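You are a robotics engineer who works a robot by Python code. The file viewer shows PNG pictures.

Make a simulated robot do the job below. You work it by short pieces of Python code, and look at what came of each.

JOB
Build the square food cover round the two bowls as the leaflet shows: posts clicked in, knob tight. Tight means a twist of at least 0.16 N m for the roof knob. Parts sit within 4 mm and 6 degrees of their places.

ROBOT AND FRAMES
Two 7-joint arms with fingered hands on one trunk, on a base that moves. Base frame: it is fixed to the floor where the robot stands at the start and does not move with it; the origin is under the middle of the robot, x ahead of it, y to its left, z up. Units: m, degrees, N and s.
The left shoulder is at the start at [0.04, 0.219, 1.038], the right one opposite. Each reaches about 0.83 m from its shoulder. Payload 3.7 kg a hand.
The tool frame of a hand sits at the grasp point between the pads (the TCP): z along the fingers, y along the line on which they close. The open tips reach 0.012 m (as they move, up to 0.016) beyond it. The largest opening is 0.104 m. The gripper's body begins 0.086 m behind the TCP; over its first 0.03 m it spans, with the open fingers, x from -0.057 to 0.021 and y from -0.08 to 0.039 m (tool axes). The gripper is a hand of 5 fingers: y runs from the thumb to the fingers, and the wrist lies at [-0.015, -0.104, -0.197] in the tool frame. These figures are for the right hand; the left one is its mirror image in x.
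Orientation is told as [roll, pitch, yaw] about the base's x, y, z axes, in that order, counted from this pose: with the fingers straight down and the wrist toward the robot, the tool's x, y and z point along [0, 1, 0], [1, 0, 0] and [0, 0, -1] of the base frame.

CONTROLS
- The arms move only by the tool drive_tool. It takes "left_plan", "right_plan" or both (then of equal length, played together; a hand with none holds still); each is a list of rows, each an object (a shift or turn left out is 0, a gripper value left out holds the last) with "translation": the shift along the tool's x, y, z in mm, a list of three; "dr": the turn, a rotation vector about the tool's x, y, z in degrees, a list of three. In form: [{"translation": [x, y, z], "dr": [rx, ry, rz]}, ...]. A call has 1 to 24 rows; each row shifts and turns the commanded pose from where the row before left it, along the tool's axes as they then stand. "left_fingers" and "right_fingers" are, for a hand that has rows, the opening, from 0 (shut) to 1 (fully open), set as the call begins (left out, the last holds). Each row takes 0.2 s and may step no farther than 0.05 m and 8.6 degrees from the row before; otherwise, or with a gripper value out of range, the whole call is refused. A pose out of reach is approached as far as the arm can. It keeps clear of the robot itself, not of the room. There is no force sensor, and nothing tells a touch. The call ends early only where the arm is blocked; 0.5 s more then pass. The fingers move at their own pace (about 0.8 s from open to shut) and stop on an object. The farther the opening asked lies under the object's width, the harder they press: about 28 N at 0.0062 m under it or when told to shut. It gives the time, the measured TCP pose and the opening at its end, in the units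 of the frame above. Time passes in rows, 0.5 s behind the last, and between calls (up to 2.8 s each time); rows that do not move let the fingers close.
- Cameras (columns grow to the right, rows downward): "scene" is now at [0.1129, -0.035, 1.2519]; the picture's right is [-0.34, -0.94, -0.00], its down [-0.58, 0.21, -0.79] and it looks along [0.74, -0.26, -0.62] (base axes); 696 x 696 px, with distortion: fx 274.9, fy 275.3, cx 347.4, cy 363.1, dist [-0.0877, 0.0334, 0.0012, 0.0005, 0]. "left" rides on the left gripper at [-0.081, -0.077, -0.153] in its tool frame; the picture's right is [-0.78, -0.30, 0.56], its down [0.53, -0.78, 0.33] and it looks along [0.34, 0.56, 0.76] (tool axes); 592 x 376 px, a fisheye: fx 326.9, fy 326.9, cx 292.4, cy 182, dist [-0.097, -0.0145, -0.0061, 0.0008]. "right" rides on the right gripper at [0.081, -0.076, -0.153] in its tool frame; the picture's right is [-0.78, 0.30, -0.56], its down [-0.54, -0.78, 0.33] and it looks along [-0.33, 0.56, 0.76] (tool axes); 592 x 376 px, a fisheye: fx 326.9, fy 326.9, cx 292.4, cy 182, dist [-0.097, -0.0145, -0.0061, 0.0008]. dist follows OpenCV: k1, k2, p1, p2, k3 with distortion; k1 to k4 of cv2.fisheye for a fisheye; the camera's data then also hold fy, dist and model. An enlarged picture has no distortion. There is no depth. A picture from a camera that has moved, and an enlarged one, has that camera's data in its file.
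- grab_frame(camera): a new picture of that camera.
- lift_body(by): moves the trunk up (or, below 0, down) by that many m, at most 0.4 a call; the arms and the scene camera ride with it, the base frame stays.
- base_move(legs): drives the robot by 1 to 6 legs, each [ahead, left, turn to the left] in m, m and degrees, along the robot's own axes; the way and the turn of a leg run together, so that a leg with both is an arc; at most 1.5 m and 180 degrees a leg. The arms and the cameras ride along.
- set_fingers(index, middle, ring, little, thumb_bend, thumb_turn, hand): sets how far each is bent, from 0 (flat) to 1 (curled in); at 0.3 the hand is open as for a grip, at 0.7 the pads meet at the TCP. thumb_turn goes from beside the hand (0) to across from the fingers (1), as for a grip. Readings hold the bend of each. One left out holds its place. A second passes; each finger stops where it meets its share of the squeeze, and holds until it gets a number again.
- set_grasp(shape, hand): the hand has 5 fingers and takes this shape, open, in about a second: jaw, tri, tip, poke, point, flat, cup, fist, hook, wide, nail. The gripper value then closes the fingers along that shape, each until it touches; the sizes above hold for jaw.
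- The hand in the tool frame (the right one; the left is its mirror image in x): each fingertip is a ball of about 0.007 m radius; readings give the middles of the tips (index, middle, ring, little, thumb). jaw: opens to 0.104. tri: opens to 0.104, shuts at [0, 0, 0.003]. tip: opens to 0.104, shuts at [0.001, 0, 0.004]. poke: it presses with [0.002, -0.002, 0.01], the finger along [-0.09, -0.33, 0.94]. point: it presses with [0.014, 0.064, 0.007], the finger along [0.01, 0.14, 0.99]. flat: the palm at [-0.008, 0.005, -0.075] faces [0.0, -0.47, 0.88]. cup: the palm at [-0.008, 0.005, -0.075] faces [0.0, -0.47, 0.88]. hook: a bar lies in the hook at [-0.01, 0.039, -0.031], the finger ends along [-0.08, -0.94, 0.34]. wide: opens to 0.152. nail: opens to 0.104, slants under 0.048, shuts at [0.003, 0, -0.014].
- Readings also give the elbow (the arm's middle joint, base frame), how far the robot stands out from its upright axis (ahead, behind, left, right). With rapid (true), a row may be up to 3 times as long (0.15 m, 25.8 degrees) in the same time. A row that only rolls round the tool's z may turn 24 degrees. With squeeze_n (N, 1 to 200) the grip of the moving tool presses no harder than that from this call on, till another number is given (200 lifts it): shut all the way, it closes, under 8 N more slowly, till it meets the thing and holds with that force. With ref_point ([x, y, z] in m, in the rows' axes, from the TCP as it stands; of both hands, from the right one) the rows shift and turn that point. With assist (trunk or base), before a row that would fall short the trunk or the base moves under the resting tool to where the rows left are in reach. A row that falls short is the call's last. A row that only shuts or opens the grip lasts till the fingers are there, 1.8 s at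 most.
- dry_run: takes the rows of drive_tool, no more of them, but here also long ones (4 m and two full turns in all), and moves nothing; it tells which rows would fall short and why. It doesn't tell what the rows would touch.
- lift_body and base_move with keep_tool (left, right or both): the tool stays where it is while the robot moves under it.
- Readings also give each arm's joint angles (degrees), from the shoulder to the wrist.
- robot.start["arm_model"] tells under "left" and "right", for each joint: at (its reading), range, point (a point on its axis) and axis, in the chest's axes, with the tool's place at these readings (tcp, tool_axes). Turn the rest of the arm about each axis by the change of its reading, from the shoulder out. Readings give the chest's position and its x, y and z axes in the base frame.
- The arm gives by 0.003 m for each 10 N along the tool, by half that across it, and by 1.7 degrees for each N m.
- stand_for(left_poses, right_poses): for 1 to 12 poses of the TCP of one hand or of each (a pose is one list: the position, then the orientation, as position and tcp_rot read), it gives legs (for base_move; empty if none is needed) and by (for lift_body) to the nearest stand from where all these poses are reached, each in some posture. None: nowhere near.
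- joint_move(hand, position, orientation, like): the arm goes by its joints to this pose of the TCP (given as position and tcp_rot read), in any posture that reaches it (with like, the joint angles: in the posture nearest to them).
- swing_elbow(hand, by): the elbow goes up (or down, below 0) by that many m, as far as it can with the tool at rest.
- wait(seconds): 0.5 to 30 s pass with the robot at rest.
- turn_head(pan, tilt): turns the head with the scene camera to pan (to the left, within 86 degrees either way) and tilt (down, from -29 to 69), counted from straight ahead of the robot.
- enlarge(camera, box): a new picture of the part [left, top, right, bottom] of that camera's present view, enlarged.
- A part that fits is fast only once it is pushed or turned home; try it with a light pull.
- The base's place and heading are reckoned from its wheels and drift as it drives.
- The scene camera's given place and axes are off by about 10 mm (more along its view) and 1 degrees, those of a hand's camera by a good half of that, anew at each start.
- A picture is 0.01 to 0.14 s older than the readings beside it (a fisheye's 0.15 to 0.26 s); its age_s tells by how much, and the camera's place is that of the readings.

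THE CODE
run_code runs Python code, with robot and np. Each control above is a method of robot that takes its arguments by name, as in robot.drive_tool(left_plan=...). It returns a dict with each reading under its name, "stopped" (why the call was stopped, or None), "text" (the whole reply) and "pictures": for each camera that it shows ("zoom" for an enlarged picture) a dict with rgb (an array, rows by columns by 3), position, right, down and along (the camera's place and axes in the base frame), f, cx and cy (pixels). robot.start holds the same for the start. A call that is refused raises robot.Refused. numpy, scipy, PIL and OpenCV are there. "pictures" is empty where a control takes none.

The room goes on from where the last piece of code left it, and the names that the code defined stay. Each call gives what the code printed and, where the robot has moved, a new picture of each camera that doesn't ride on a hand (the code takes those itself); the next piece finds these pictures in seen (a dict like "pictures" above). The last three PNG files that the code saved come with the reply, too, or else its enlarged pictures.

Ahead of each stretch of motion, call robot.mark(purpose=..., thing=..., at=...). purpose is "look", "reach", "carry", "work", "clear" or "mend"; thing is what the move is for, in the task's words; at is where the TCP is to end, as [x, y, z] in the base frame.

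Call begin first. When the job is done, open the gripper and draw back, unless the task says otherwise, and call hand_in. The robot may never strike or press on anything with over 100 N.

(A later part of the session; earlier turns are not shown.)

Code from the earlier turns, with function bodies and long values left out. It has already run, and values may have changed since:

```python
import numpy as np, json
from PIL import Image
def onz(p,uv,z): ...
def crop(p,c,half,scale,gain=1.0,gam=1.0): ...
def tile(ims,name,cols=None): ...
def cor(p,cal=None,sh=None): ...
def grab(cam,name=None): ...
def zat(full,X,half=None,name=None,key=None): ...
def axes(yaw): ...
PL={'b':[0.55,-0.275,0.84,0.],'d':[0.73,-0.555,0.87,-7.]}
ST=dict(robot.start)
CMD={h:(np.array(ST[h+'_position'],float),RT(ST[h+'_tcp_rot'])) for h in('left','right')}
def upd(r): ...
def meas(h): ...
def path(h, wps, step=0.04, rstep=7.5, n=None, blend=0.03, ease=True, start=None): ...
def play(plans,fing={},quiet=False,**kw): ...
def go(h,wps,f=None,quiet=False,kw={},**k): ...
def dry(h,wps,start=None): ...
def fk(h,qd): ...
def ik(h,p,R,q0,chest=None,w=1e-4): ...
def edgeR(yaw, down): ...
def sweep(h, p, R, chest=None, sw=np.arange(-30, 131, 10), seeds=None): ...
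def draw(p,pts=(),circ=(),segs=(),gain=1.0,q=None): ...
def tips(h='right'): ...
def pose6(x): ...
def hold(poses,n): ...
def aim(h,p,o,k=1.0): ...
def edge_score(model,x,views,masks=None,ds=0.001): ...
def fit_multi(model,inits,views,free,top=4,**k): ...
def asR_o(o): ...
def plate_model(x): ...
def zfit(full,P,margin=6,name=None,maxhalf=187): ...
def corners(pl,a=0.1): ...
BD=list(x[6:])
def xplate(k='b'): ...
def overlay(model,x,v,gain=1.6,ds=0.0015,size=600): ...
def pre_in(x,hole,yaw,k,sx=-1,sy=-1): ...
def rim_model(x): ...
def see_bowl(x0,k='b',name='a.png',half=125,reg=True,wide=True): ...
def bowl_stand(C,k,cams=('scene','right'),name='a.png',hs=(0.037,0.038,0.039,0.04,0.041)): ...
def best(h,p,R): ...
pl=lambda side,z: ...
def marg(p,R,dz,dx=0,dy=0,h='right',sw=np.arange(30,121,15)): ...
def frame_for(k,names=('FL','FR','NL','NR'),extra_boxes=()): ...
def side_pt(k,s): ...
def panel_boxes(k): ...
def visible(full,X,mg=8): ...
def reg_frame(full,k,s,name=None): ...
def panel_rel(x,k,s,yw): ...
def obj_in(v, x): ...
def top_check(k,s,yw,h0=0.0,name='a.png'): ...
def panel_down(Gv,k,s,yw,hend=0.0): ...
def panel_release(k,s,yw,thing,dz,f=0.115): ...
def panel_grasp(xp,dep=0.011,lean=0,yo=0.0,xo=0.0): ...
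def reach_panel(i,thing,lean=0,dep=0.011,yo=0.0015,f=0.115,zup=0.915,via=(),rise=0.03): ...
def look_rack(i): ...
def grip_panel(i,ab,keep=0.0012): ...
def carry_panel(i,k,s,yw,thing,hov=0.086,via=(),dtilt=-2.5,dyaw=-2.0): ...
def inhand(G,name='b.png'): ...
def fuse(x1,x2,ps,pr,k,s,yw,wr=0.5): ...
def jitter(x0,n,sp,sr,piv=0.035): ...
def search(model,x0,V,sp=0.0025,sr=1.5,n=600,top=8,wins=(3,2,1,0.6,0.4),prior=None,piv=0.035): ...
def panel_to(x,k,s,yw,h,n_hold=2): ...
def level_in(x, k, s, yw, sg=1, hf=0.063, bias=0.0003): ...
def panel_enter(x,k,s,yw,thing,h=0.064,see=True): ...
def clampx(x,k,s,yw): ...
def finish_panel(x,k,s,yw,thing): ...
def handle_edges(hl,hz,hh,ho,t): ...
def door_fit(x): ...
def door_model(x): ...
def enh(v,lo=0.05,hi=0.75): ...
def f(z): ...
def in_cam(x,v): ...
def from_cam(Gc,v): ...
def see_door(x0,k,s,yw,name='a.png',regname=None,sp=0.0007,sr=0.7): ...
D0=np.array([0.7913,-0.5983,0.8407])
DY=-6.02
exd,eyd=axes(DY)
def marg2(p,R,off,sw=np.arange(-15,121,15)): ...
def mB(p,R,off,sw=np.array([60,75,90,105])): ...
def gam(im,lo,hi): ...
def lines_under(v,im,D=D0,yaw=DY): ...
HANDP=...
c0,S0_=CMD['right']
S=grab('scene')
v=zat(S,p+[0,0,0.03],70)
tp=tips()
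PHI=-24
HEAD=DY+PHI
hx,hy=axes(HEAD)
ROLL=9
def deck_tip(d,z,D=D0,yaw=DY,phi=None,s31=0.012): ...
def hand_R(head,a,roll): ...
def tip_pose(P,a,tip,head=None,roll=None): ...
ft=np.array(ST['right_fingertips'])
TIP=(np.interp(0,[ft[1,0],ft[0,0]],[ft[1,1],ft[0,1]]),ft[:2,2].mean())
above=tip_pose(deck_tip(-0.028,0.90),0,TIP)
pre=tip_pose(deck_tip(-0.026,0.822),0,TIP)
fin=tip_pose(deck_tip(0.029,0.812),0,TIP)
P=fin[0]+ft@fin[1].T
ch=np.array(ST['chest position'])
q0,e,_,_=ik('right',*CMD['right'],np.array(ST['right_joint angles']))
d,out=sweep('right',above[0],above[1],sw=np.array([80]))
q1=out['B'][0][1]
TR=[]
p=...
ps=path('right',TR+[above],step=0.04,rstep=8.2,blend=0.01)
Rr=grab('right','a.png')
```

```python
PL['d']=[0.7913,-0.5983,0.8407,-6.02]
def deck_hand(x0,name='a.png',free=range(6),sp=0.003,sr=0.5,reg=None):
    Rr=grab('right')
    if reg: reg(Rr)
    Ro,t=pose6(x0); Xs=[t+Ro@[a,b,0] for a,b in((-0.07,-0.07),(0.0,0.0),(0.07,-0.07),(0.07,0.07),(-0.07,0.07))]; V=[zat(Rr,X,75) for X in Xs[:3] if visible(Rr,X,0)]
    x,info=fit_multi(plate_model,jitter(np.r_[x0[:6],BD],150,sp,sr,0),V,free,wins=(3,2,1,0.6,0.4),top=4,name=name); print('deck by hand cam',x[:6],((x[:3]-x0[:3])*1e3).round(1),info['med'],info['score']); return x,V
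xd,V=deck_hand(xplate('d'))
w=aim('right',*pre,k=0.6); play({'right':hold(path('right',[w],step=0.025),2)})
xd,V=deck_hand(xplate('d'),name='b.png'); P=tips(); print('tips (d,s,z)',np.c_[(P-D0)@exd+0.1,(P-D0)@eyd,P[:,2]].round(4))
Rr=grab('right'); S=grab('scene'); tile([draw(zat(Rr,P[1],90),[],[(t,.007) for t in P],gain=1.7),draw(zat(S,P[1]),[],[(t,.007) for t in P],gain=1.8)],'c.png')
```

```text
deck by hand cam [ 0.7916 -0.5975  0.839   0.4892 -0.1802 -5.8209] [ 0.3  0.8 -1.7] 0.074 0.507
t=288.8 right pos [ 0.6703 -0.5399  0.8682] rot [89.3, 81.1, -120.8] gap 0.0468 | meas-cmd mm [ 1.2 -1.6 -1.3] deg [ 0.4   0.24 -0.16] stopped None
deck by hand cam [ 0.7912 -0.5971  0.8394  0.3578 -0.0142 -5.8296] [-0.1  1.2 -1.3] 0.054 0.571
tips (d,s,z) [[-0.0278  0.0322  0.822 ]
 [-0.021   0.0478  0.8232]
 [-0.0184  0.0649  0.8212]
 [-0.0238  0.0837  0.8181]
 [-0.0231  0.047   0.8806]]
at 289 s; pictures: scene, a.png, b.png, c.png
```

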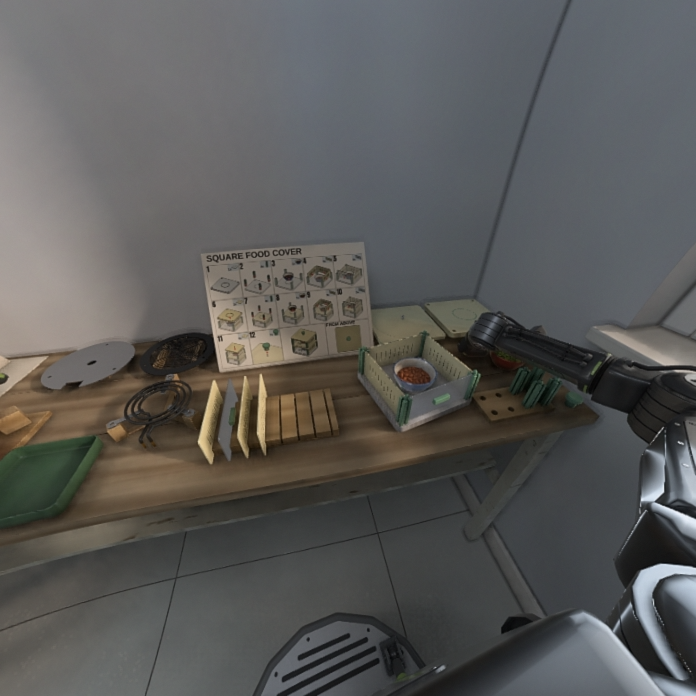

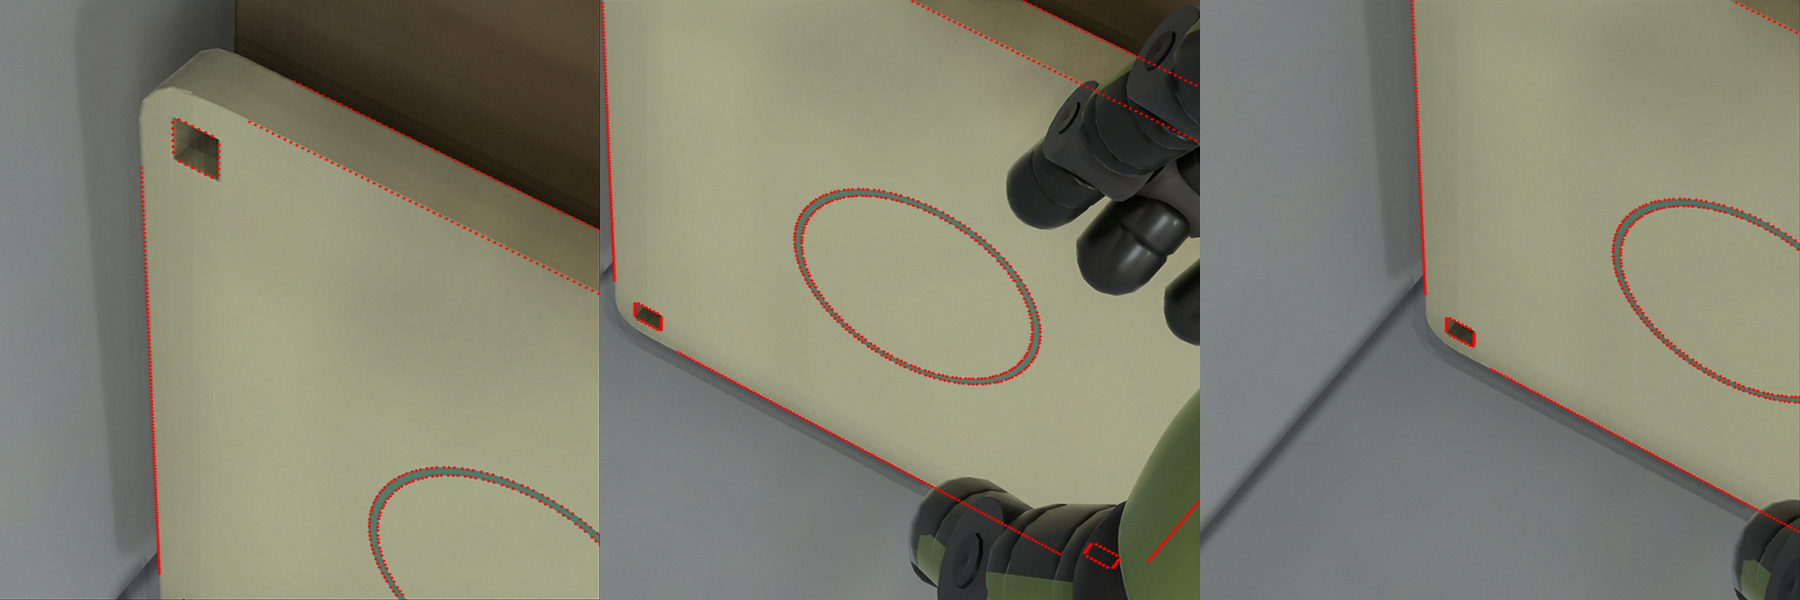

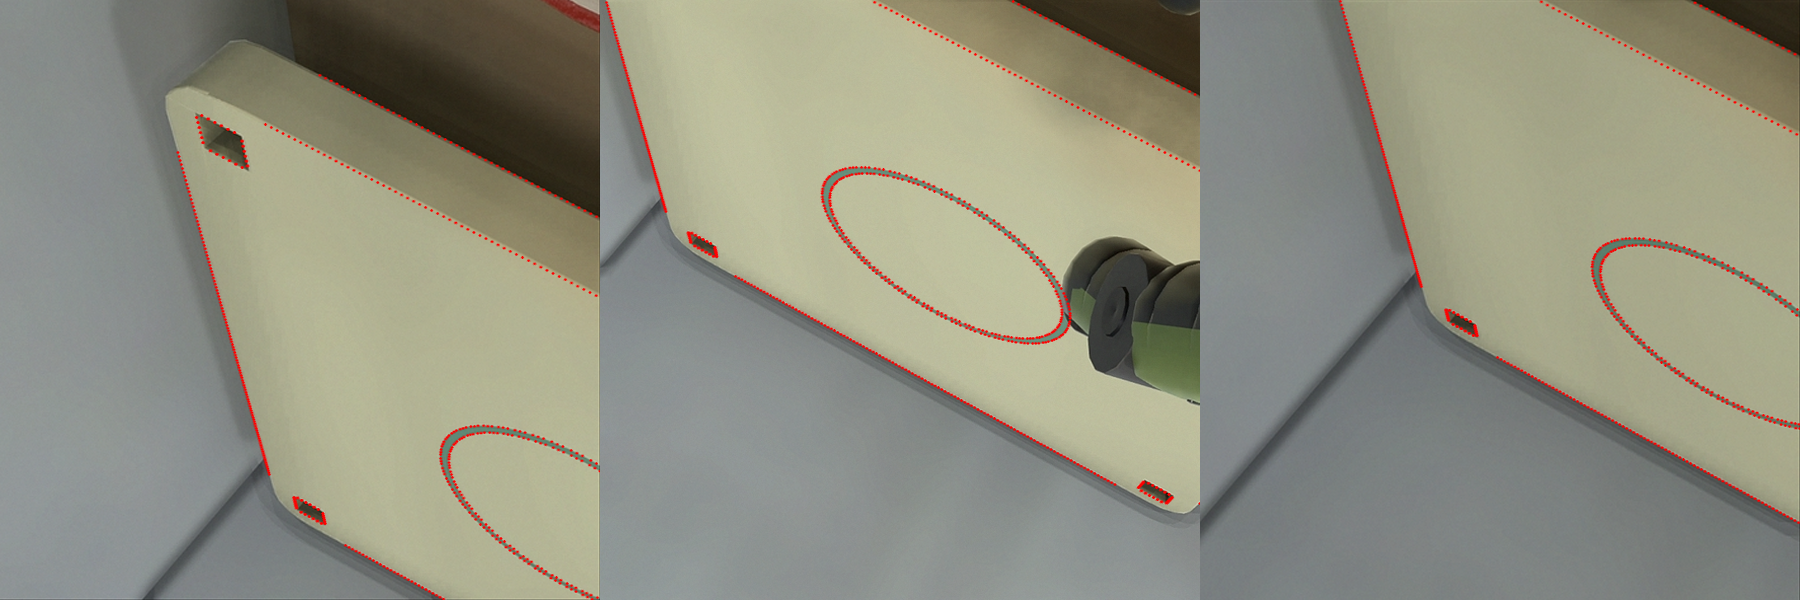

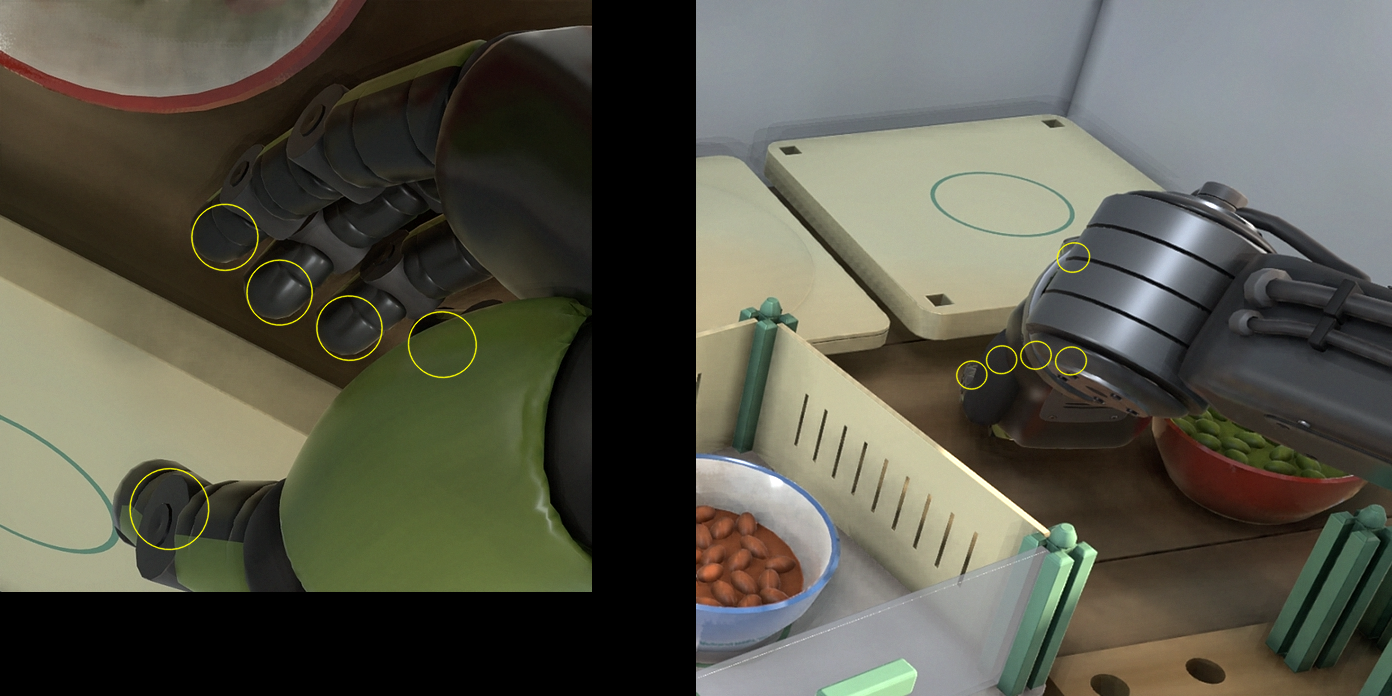

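```python
w1=aim('right',*tip_pose(deck_tip(-0.021,0.8122),0,TIP)); w2=aim('right',*tip_pose(deck_tip(0.027,0.8122),0,TIP))
play({'right':path('right',[w1],step=0.006,ease=False)},quiet=True); P=tips(); print(P[:,2].round(4))
dz=0.8122-P[:2,2].mean(); w2=(w2[0]+[0,0,dz*0.7],w2[1])
play({'right':hold(path('right',[w2],step=0.009),1)})
xd,V=deck_hand(xplate('d'),name=None); P=tips(); print('tips (d,s,z)',np.c_[(P-D0)@exd+0.1,(P-D0)@eyd,P[:,2]].round(4),ST['right_bend'])
Rr=grab('right'); S=grab('scene'); tile([draw(zat(Rr,P[1],90),[],[(t,.007) for t in P],gain=1.7),draw(zat(S,P[1]),[],[(t,.007) for t in P],gain=1.8)],'c.png')
```

```text
[0.8212 0.8205 0.8205 0.8176 0.8799]
t=291.8 right pos [ 0.7165 -0.5623  0.868 ] rot [76.2, 81.0, -133.0] gap 0.047 | meas-cmd mm [-2.7  4.8 14.5] deg [1.68 1.98 0.49] stopped None
deck by hand cam [ 0.7904 -0.5956  0.8453  0.9509 -0.0961 -6.904 ] [-0.9  2.7  4.6] 0.038 0.1
tips (d,s,z) [[0.0183 0.0148 0.8194]
 [0.0247 0.0279 0.8241]
 [0.0278 0.0468 0.8199]
 [0.0225 0.0671 0.8185]
 [0.0256 0.0294 0.8803]] [0.38, 0.42, 0.42, 0.43, 0.67, 1.0]
at 292 s; pictures: scene, c.png
```

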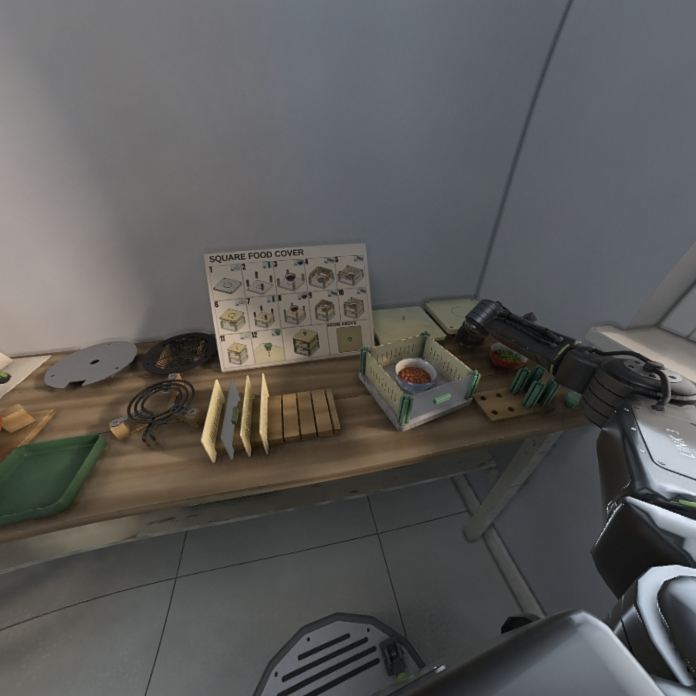

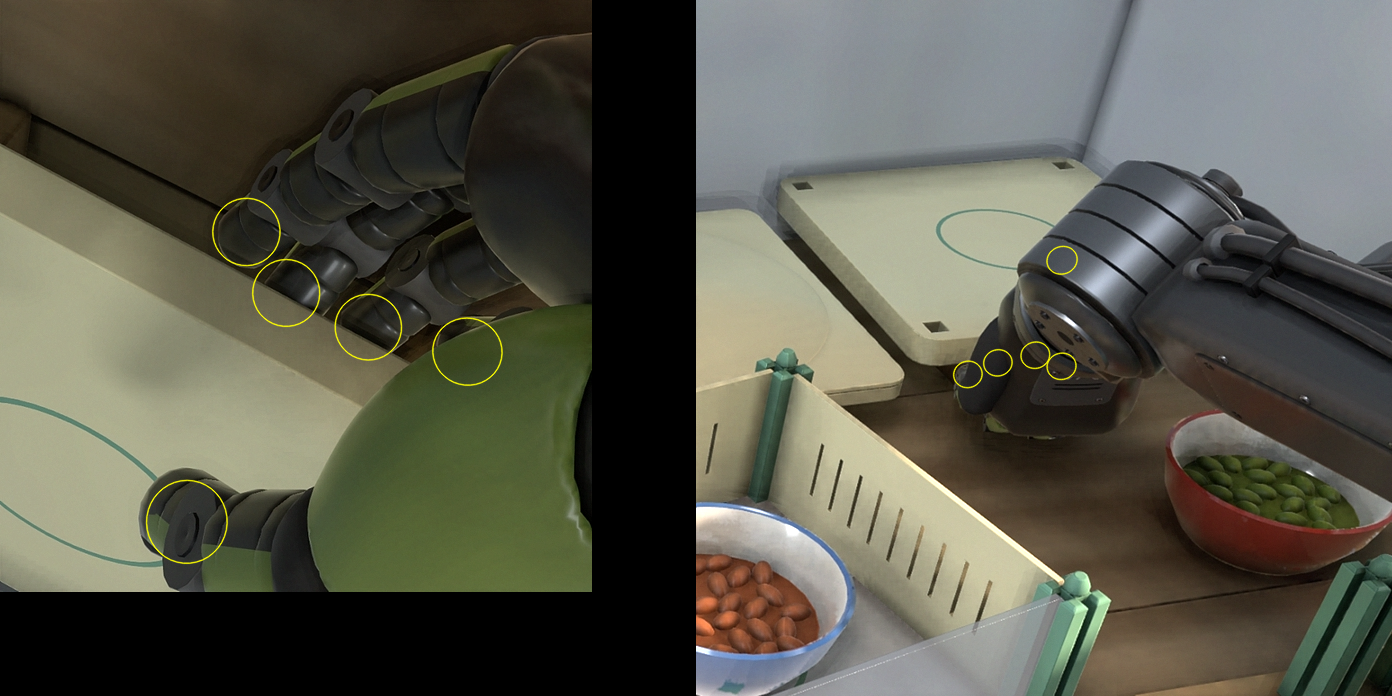

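```python
robot.mark(purpose='mend',thing='deck',at=[float(v) for v in meas('right')[0]])
p,R=meas('right'); c0,S0_=CMD['right']; c1=np.r_[p[:2]-hx[:2]*0.004-[0.001,-0.001],p[2]+0.005]
play({'right':[(np.r_[c0[:2],c0[2]+0.011],S0_),(c1,S0_),(c1,S0_)]})
P=tips(); print('tips (d,s,z)',np.c_[(P-D0)@exd+0.1,(P-D0)@eyd,P[:,2]].round(4),ST['right_bend'])
S=grab('scene'); reg_frame(S,'b','left'); V=[zfit(S,corners([0.80,-0.60,0.84,-6],0.12))]
inits=[np.r_[D0+exd*a+eyd*b,0,0,DY+c_,BD] for a in np.arange(0,0.04,0.002) for b in np.arange(-0.02,0.011,0.002) for c_ in np.arange(-6,4.1,1.5)]
inits=[inits[i] for i in np.argsort([-edge_score(plate_model,i,V,ds=0.006) for i in inits])[:8]]
xd,info=fit_multi(plate_model,inits,V,range(6),wins=(3,2,1,0.6,0.4),top=8); print(xd[:6],'moved',((xd[:3]-D0)@exd*1e3).round(1),((xd[:3]-D0)@eyd*1e3).round(1),info)
Rr=grab('right'); tile([overlay(plate_model,xd,V[0],1.7),np.clip(Rr['rgb']*1.7,0,255).astype(np.uint8)],'a.png'); Image.fromarray(crop(zat(S,P[1]-hx*0.05),(348,348),200,2.5,2.2)).save('b.png')
```

```text
t=293.1 right pos [ 0.7123 -0.5593  0.8706] rot [88.5, 80.8, -121.3] gap 0.047 | meas-cmd mm [ 0.3 -0.  -2.4] deg [0.35 0.55 0.04] stopped None
tips (d,s,z) [[0.0153 0.0167 0.8241]
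 [0.0219 0.0302 0.8253]
 [0.0248 0.0483 0.8223]
 [0.0196 0.0687 0.8204]
 [0.0208 0.0322 0.883 ]] [0.38, 0.42, 0.42, 0.43, 0.67, 1.0]
reg scene seen-ref mm [-0.3  0.2  0.3] deg [-0.02 -0.    0.07] 0.182 0.34 [1029, 720, 604, 686]
[ 0.8183 -0.6157  0.8385  0.1071 -0.0922 -1.5286] moved 28.7 -14.5 {'med': 0.228, 'n': [517], 'sd': array([0.0005, 0.0005, 0.0003, 0.0354, 0.0326, 0.0444]), 'score': 0.412}
at 293 s; pictures: scene, a.png, b.png
```

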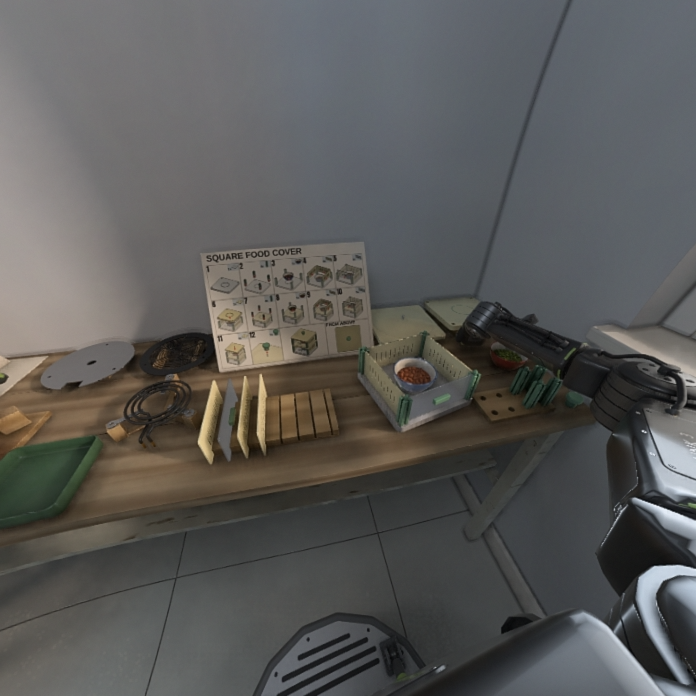

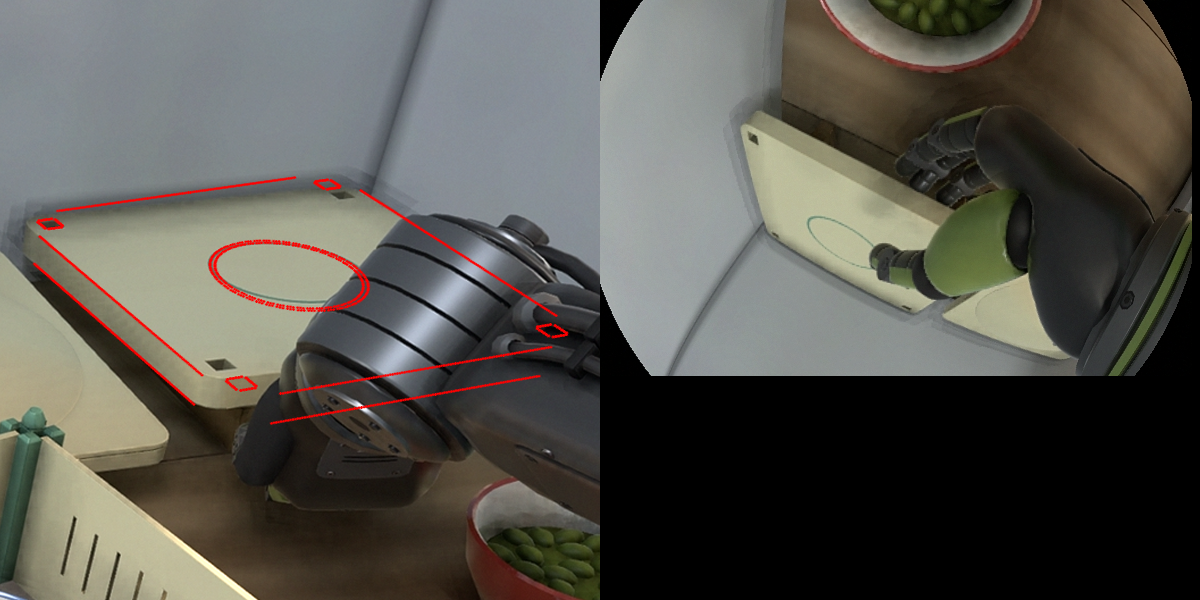

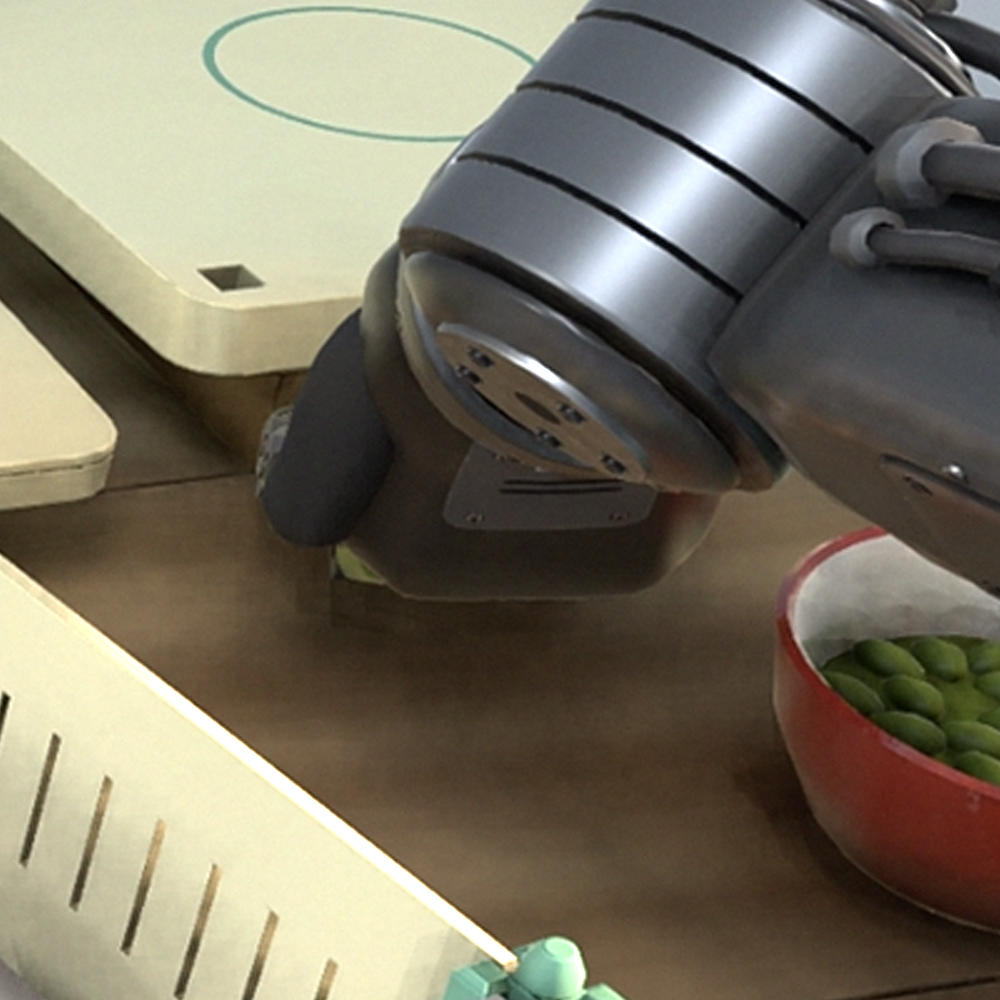

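```python
S=grab('scene'); reg_frame(S,'b','left'); Rr=grab('right'); v=zat(S,np.array([0.79,-0.58,0.835]),64)
vr=[zat(Rr,np.array([0.73,-0.66,0.83]),70),zat(Rr,np.array([0.82,-0.6,0.84]),75)]
inits=[np.r_[D0+exd*a+eyd*b,0,0,DY+c_,BD] for a in np.arange(0.01,0.045,0.0015) for b in np.arange(-0.02,0.006,0.0015) for c_ in np.arange(-9,4.1,1.0)]
sc=[edge_score(plate_model,i,[v],ds=0.008) for i in inits]; inits=[inits[i] for i in np.argsort(sc)[::-1][:12]]
xd,info=fit_multi(plate_model,inits,[v],[0,1,5],wins=(2,1,0.6,0.4),top=12); print(xd[:6],'moved',((xd[:3]-D0)@exd*1e3).round(1),((xd[:3]-D0)@eyd*1e3).round(1),info)
xh,info=fit_multi(plate_model,jitter(xd,200,0.003,0.5,0),vr,range(6),wins=(3,2,1,0.6,0.4),top=4); print(xh[:6],info)
tile([overlay(plate_model,xd,v,1.7),overlay(plate_model,xh,vr[0],1.9),overlay(plate_model,xh,vr[1],1.7)],'a.png'); tile([gam(v['rgb'],0.04,0.45),gam(vr[0]['rgb'],0.02,0.35)],'b.png')
```

```text
reg scene seen-ref mm [-0.3  0.2  0.3] deg [-0.02 -0.    0.08] 0.183 0.34 [1030, 719, 604, 683]
[ 0.8162 -0.6132  0.8407  0.      0.     -1.6014] moved 26.4 -12.2 {'med': 0.367, 'n': [559], 'sd': array([0.0001, 0.    , 0.0373]), 'score': 0.442}
[ 0.8127 -0.6077  0.8419  0.3359  2.5464 -6.1674] {'med': 0.071, 'n': [223, 356], 'sd': array([0.0001, 0.0001, 0.0001, 0.0226, 0.0206, 0.0374]), 'score': 0.427}
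at 293 s; pictures: a.png, b.png
```

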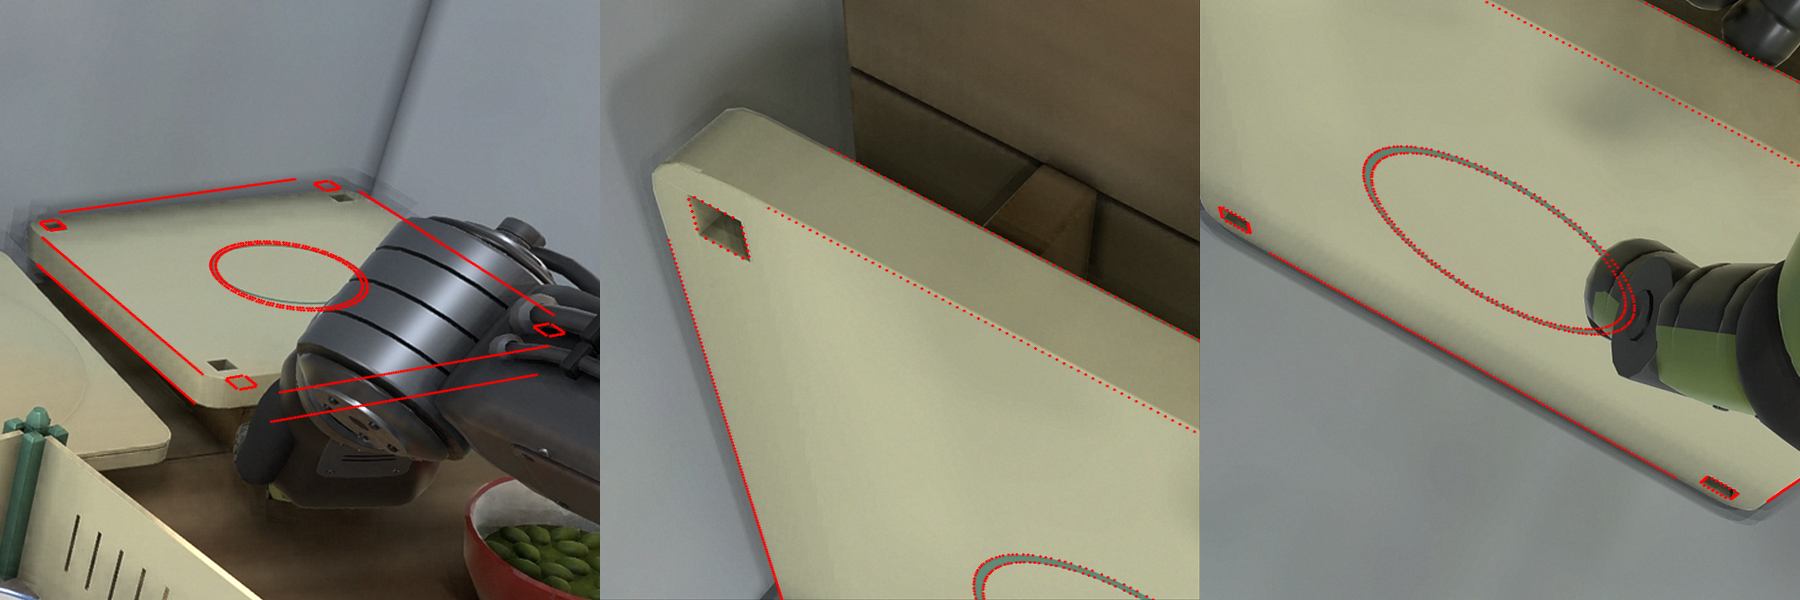

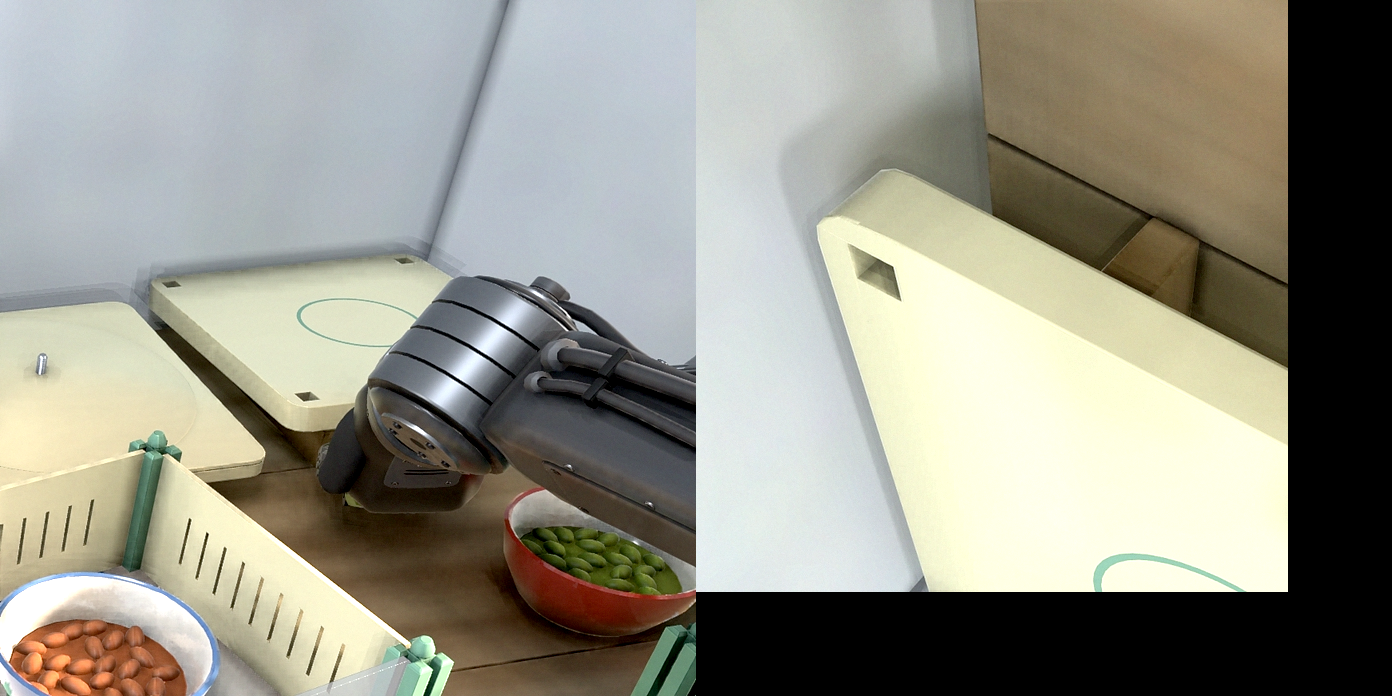

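```python
import inspect
print(BD, TIP, HANDP if len(str(HANDP))<500 else type(HANDP))
S=grab('scene'); Rr=grab('right')
z=zat(S,np.array([0.76,-0.58,0.84]),60)
from PIL import Image
Image.fromarray(z['rgb']).save('a.png'); Image.fromarray(np.clip(Rr['rgb']*1.5,0,255).astype(np.uint8)).resize((1184,752)).save('b.png'); Image.fromarray(S['rgb']).save('c.png')
```

```text
[np.float64(0.17397379251909792), np.float64(0.19995920982468457), np.float64(0.015913917377028873), np.float64(0.010465013703142659), np.float64(0.03721315910812355), np.float64(0.002422464106472306)] (np.float64(0.0465858024691358), np.float64(0.0039)) [[-0.058  0.07   0.011]
 [-0.058 -0.068  0.011]
 [-0.058  0.055 -0.06 ]
 [-0.058  0.039 -0.116]
 [-0.058 -0.08  -0.116]
 [-0.058 -0.07  -0.05 ]
 [ 0.024  0.07   0.011]
 [ 0.024 -0.068  0.011]
 [ 0.024  0.055 -0.06 ]
 [ 0.024  0.039 -0.116]
 [ 0.024 -0.08  -0.116]
 [ 0.024 -0.07  -0.05 ]
 [ 0.1   -0.08  -0.16 ]
 [ 0.07  -0.06  -0.135]]
at 293 s; pictures: a.png, b.png, c.png
```

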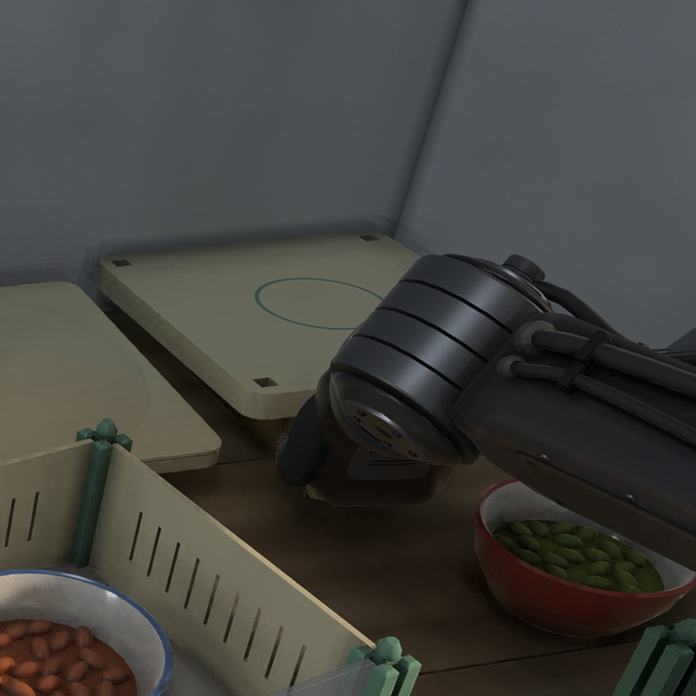

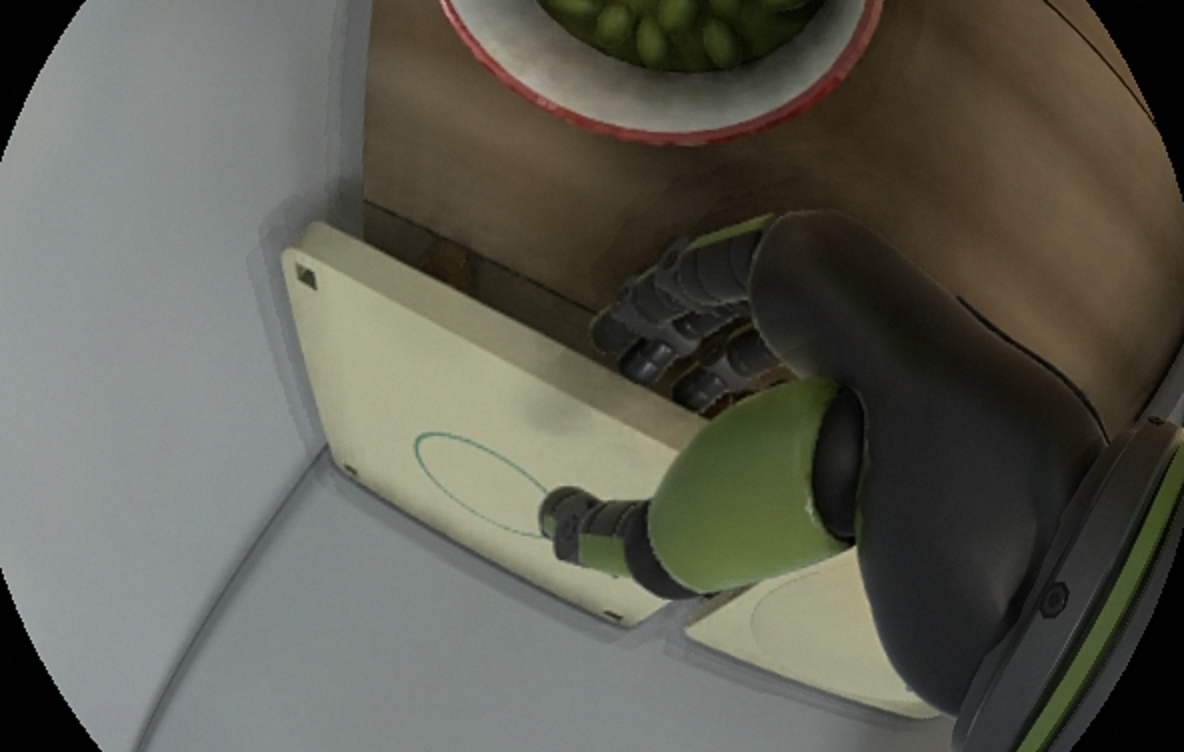

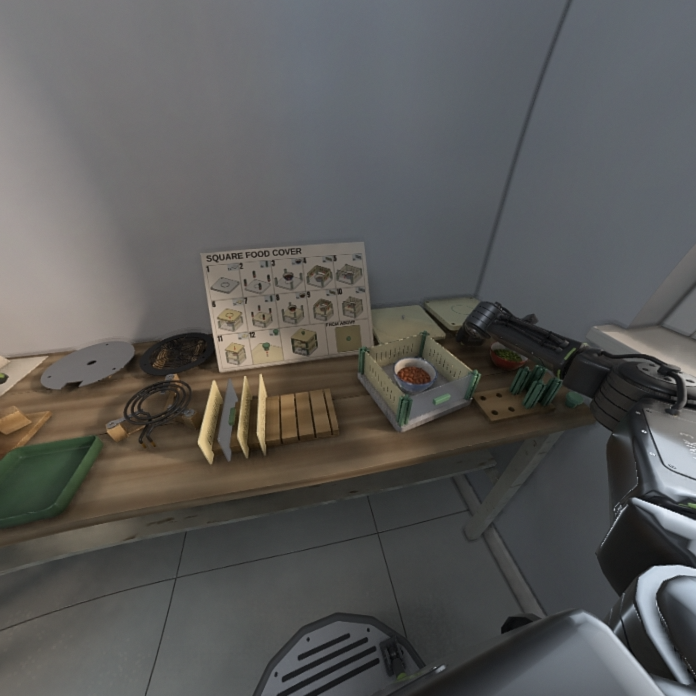

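```python
print(xh, xd)
Rd,td=pose6(xh)
T=tips()
print('tips in deck frame mm (d from front edge, s, z from top)'); 
for n,t in zip('imrlt',T):
    q=Rd.T@(t-td); print(n,((q+[0.1,0,0])*1e3).round(1), t.round(4))
print(ST['right_fingertips'], ST.get('right_joints'), [k for k in ST])
z1=zat(Rr,T[1],60); z2=zat(Rr,T[1],110)
tile([gam(z1['rgb'],0,0.6),gam(z2['rgb'],0,0.6)],'a.png')
xs,info=fit_multi(plate_model,jitter(np.r_[xh[:6],BD],200,0.004,1.0,0),[z],range(6),wins=(3,2,1,0.6,0.4),top=5,name='b.png'); print(xs[:6],info)
```

```text
[ 0.8127 -0.6077  0.8419  0.3359  2.5464 -6.1674  0.174   0.2     0.0159  0.0105  0.0372  0.0024] [ 0.8162 -0.6132  0.8407  0.      0.     -1.6014  0.174   0.2     0.0159  0.0105  0.0372  0.0024]
tips in deck frame mm (d from front edge, s, z from top)
i [ -6.2  23.3 -22.7] [ 0.7088 -0.5729  0.8241]
m [  0.4  36.9 -21.3] [ 0.7168 -0.5601  0.8253]
r [  3.3  55.  -24.3] [ 0.7216 -0.5423  0.8223]
l [ -1.8  75.3 -26.5] [ 0.7186 -0.5216  0.8204]
t [-3.4 39.2 36.3] [ 0.7159 -0.558   0.883 ]
[[0.0059, 0.048, 0.0039], [-0.0088, 0.0444, 0.0045], [-0.0268, 0.0446, -0.0002], [-0.0434, 0.0439, -0.0131], [-0.0009, -0.0127, 0.0024]] None ['stopped', 'text', 'clock', 'left_position', 'left_tcp_rot', 'left_finger_gap', 'left_shape', 'left_bend', 'left_fingertips', 'left_joint angles', 'left_elbow', 'right_position', 'right_tcp_rot', 'right_finger_gap', 'right_shape', 'right_bend', 'right_fingertips', 'right_joint angles', 'right_elbow', 'trunk travel left (down, up)', 'robot x, y, heading', 'stands out', 'chest position', 'chest axes', 'head pan, tilt', 'pictures', 'arm_model', "left joints allow a turn about the tool's z of", "right joints allow a turn about the tool's z of"]
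[ 0.8158 -0.6121  0.8419 -0.205   3.9505 -6.2084] {'med': 0.218, 'n': [623], 'sd': array([0.0005, 0.0004, 0.0003, 0.0272, 0.0246, 0.0355]), 'score': 0.6}
at 293 s; pictures: a.png, b.png
```

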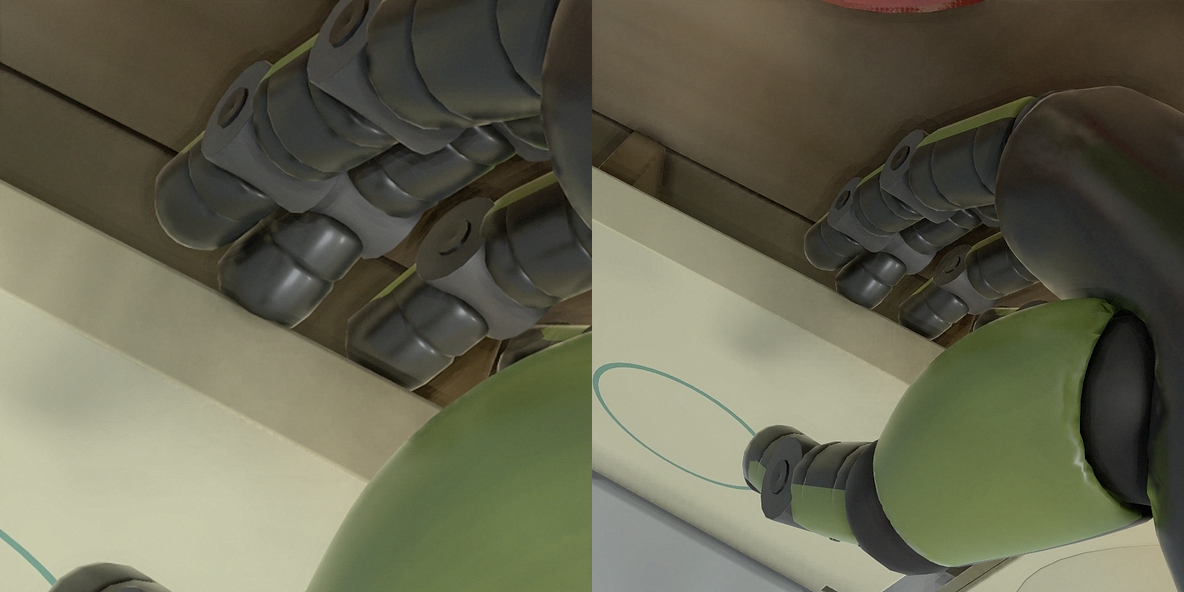

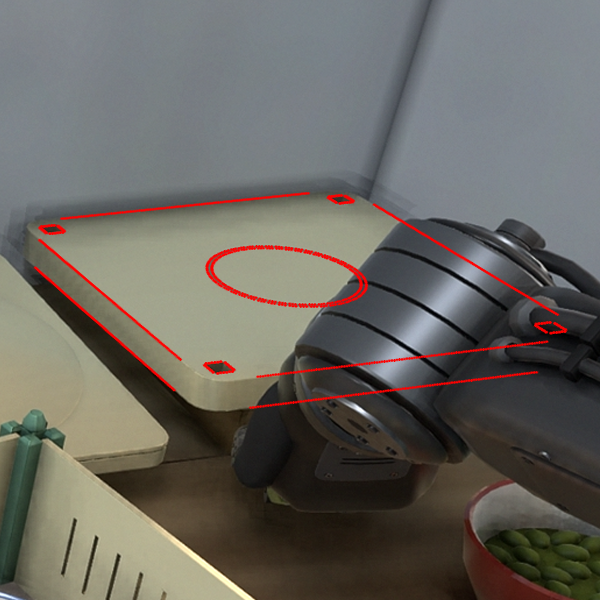

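```python
q=cor(z2)
for nm,uv,zz in [('rail R foot left',(632-592,190),0.7995),('rail R foot right',(662-592,195),0.7995),('rail R top near right',(670-592,148),0.8245),('rail R top near left',(632-592,128),0.8245)]:
    P=onz(q,np.array(uv,float),zz); print(nm,P, round((P-D0)@exd+0.1,4), round((P-D0)@eyd,4))
p0,R0=CMD['right']; print(p0, meas('right')[0], ST['right_joint angles'])
w1=p0+exd*0.010-eyd*0.030+[0,0,0.003]; w2=p0+exd*0.040-eyd*0.042+[0,0,0.013]
print(w1,w2)
r=dry('right',[(w1,R0),(w2,R0),(w2+[-0.02,0.01,0.05],hand_R(HEAD,-8,9))])
```

```text
rail R foot left [ 0.7477 -0.6522  0.7995] 0.0623 -0.0581
rail R foot right [ 0.7439 -0.6403  0.7995] 0.0572 -0.0467
rail R top near right [ 0.695  -0.6229  0.8245] 0.0068 -0.0345
rail R top near left [ 0.6935 -0.6344  0.8245] 0.0065 -0.0462
[ 0.712  -0.5593  0.873 ] [ 0.7123 -0.5593  0.8706] [77.6, 59.7, -83.2, 65.3, 40.4, -49.0, -129.3]
[ 0.7188 -0.5902  0.876 ] [ 0.7474 -0.6053  0.886 ]
every row is in reach
right fingertips at the last pose, as now bent (base frame): [[0.731, -0.613, 0.888], [0.739, -0.602, 0.893], [0.744, -0.583, 0.887], [0.741, -0.563, 0.882], [0.731, -0.596, 0.947]]
at 293 s; pictures: scene
```

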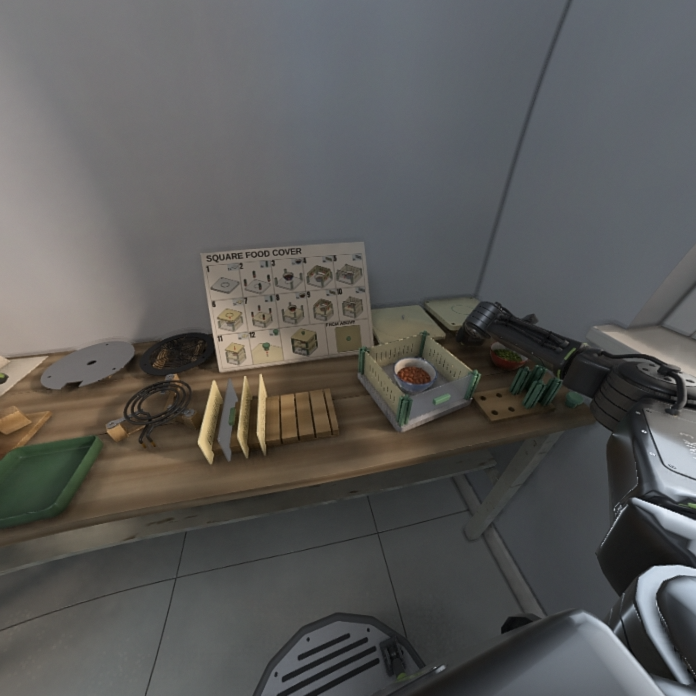

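```python
for nm,uv,zz in [('rail R foot a',(632-592,128),0.7995),('rail R foot b',(670-592,148),0.7995)]:
    P=onz(q,np.array(uv,float),zz); print(nm,P, round((P-D0)@exd+0.1,4), round((P-D0)@eyd,4))
print(ST['right_elbow'])
print(mB(w2,R0,[0,0,0]))
```

```text
rail R foot a [ 0.7193 -0.6509  0.7995] 0.0339 -0.0599
rail R foot b [ 0.7211 -0.6372  0.7995] 0.0343 -0.046
[0.2657, -0.4432, 1.0064]
d=0.587 60:14(j7) 75:20(j7) 90:25(j7) 105:30(j7)
at 293 s; pictures: none, as the robot has not moved
```

```python
w1=p0+exd*0.006-eyd*0.033+[0,0,0.003]; w2=p0+exd*0.040-eyd*0.046+[0,0,0.014]
robot.mark(purpose='reach',thing='deck',at=[float(v) for v in w2])
r=go('right',[(w1,R0),(w2,R0)],step=0.010,blend=0.006)
print(ST['right_bend'],ST['right_fingertips'])
Rr=grab('right'); Image.fromarray(np.clip(Rr['rgb']*1.5,0,255).astype(np.uint8)).resize((1184,752)).save('b.png')
```

```text
t=295.6 right pos [ 0.7481 -0.6106  0.8841] rot [90.2, 80.7, -119.4] gap 0.0463 | meas-cmd mm [ 1.1 -1.4 -2.9] deg [0.13 0.36 0.26] stopped None
[0.38, 0.41, 0.42, 0.43, 0.67, 1.0] [[0.0059, 0.048, 0.0039], [-0.0107, 0.0449, 0.0049], [-0.0268, 0.0446, -0.0002], [-0.0419, 0.0437, -0.0132], [-0.0009, -0.0127, 0.0024]]
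at 296 s; pictures: scene, b.png
```

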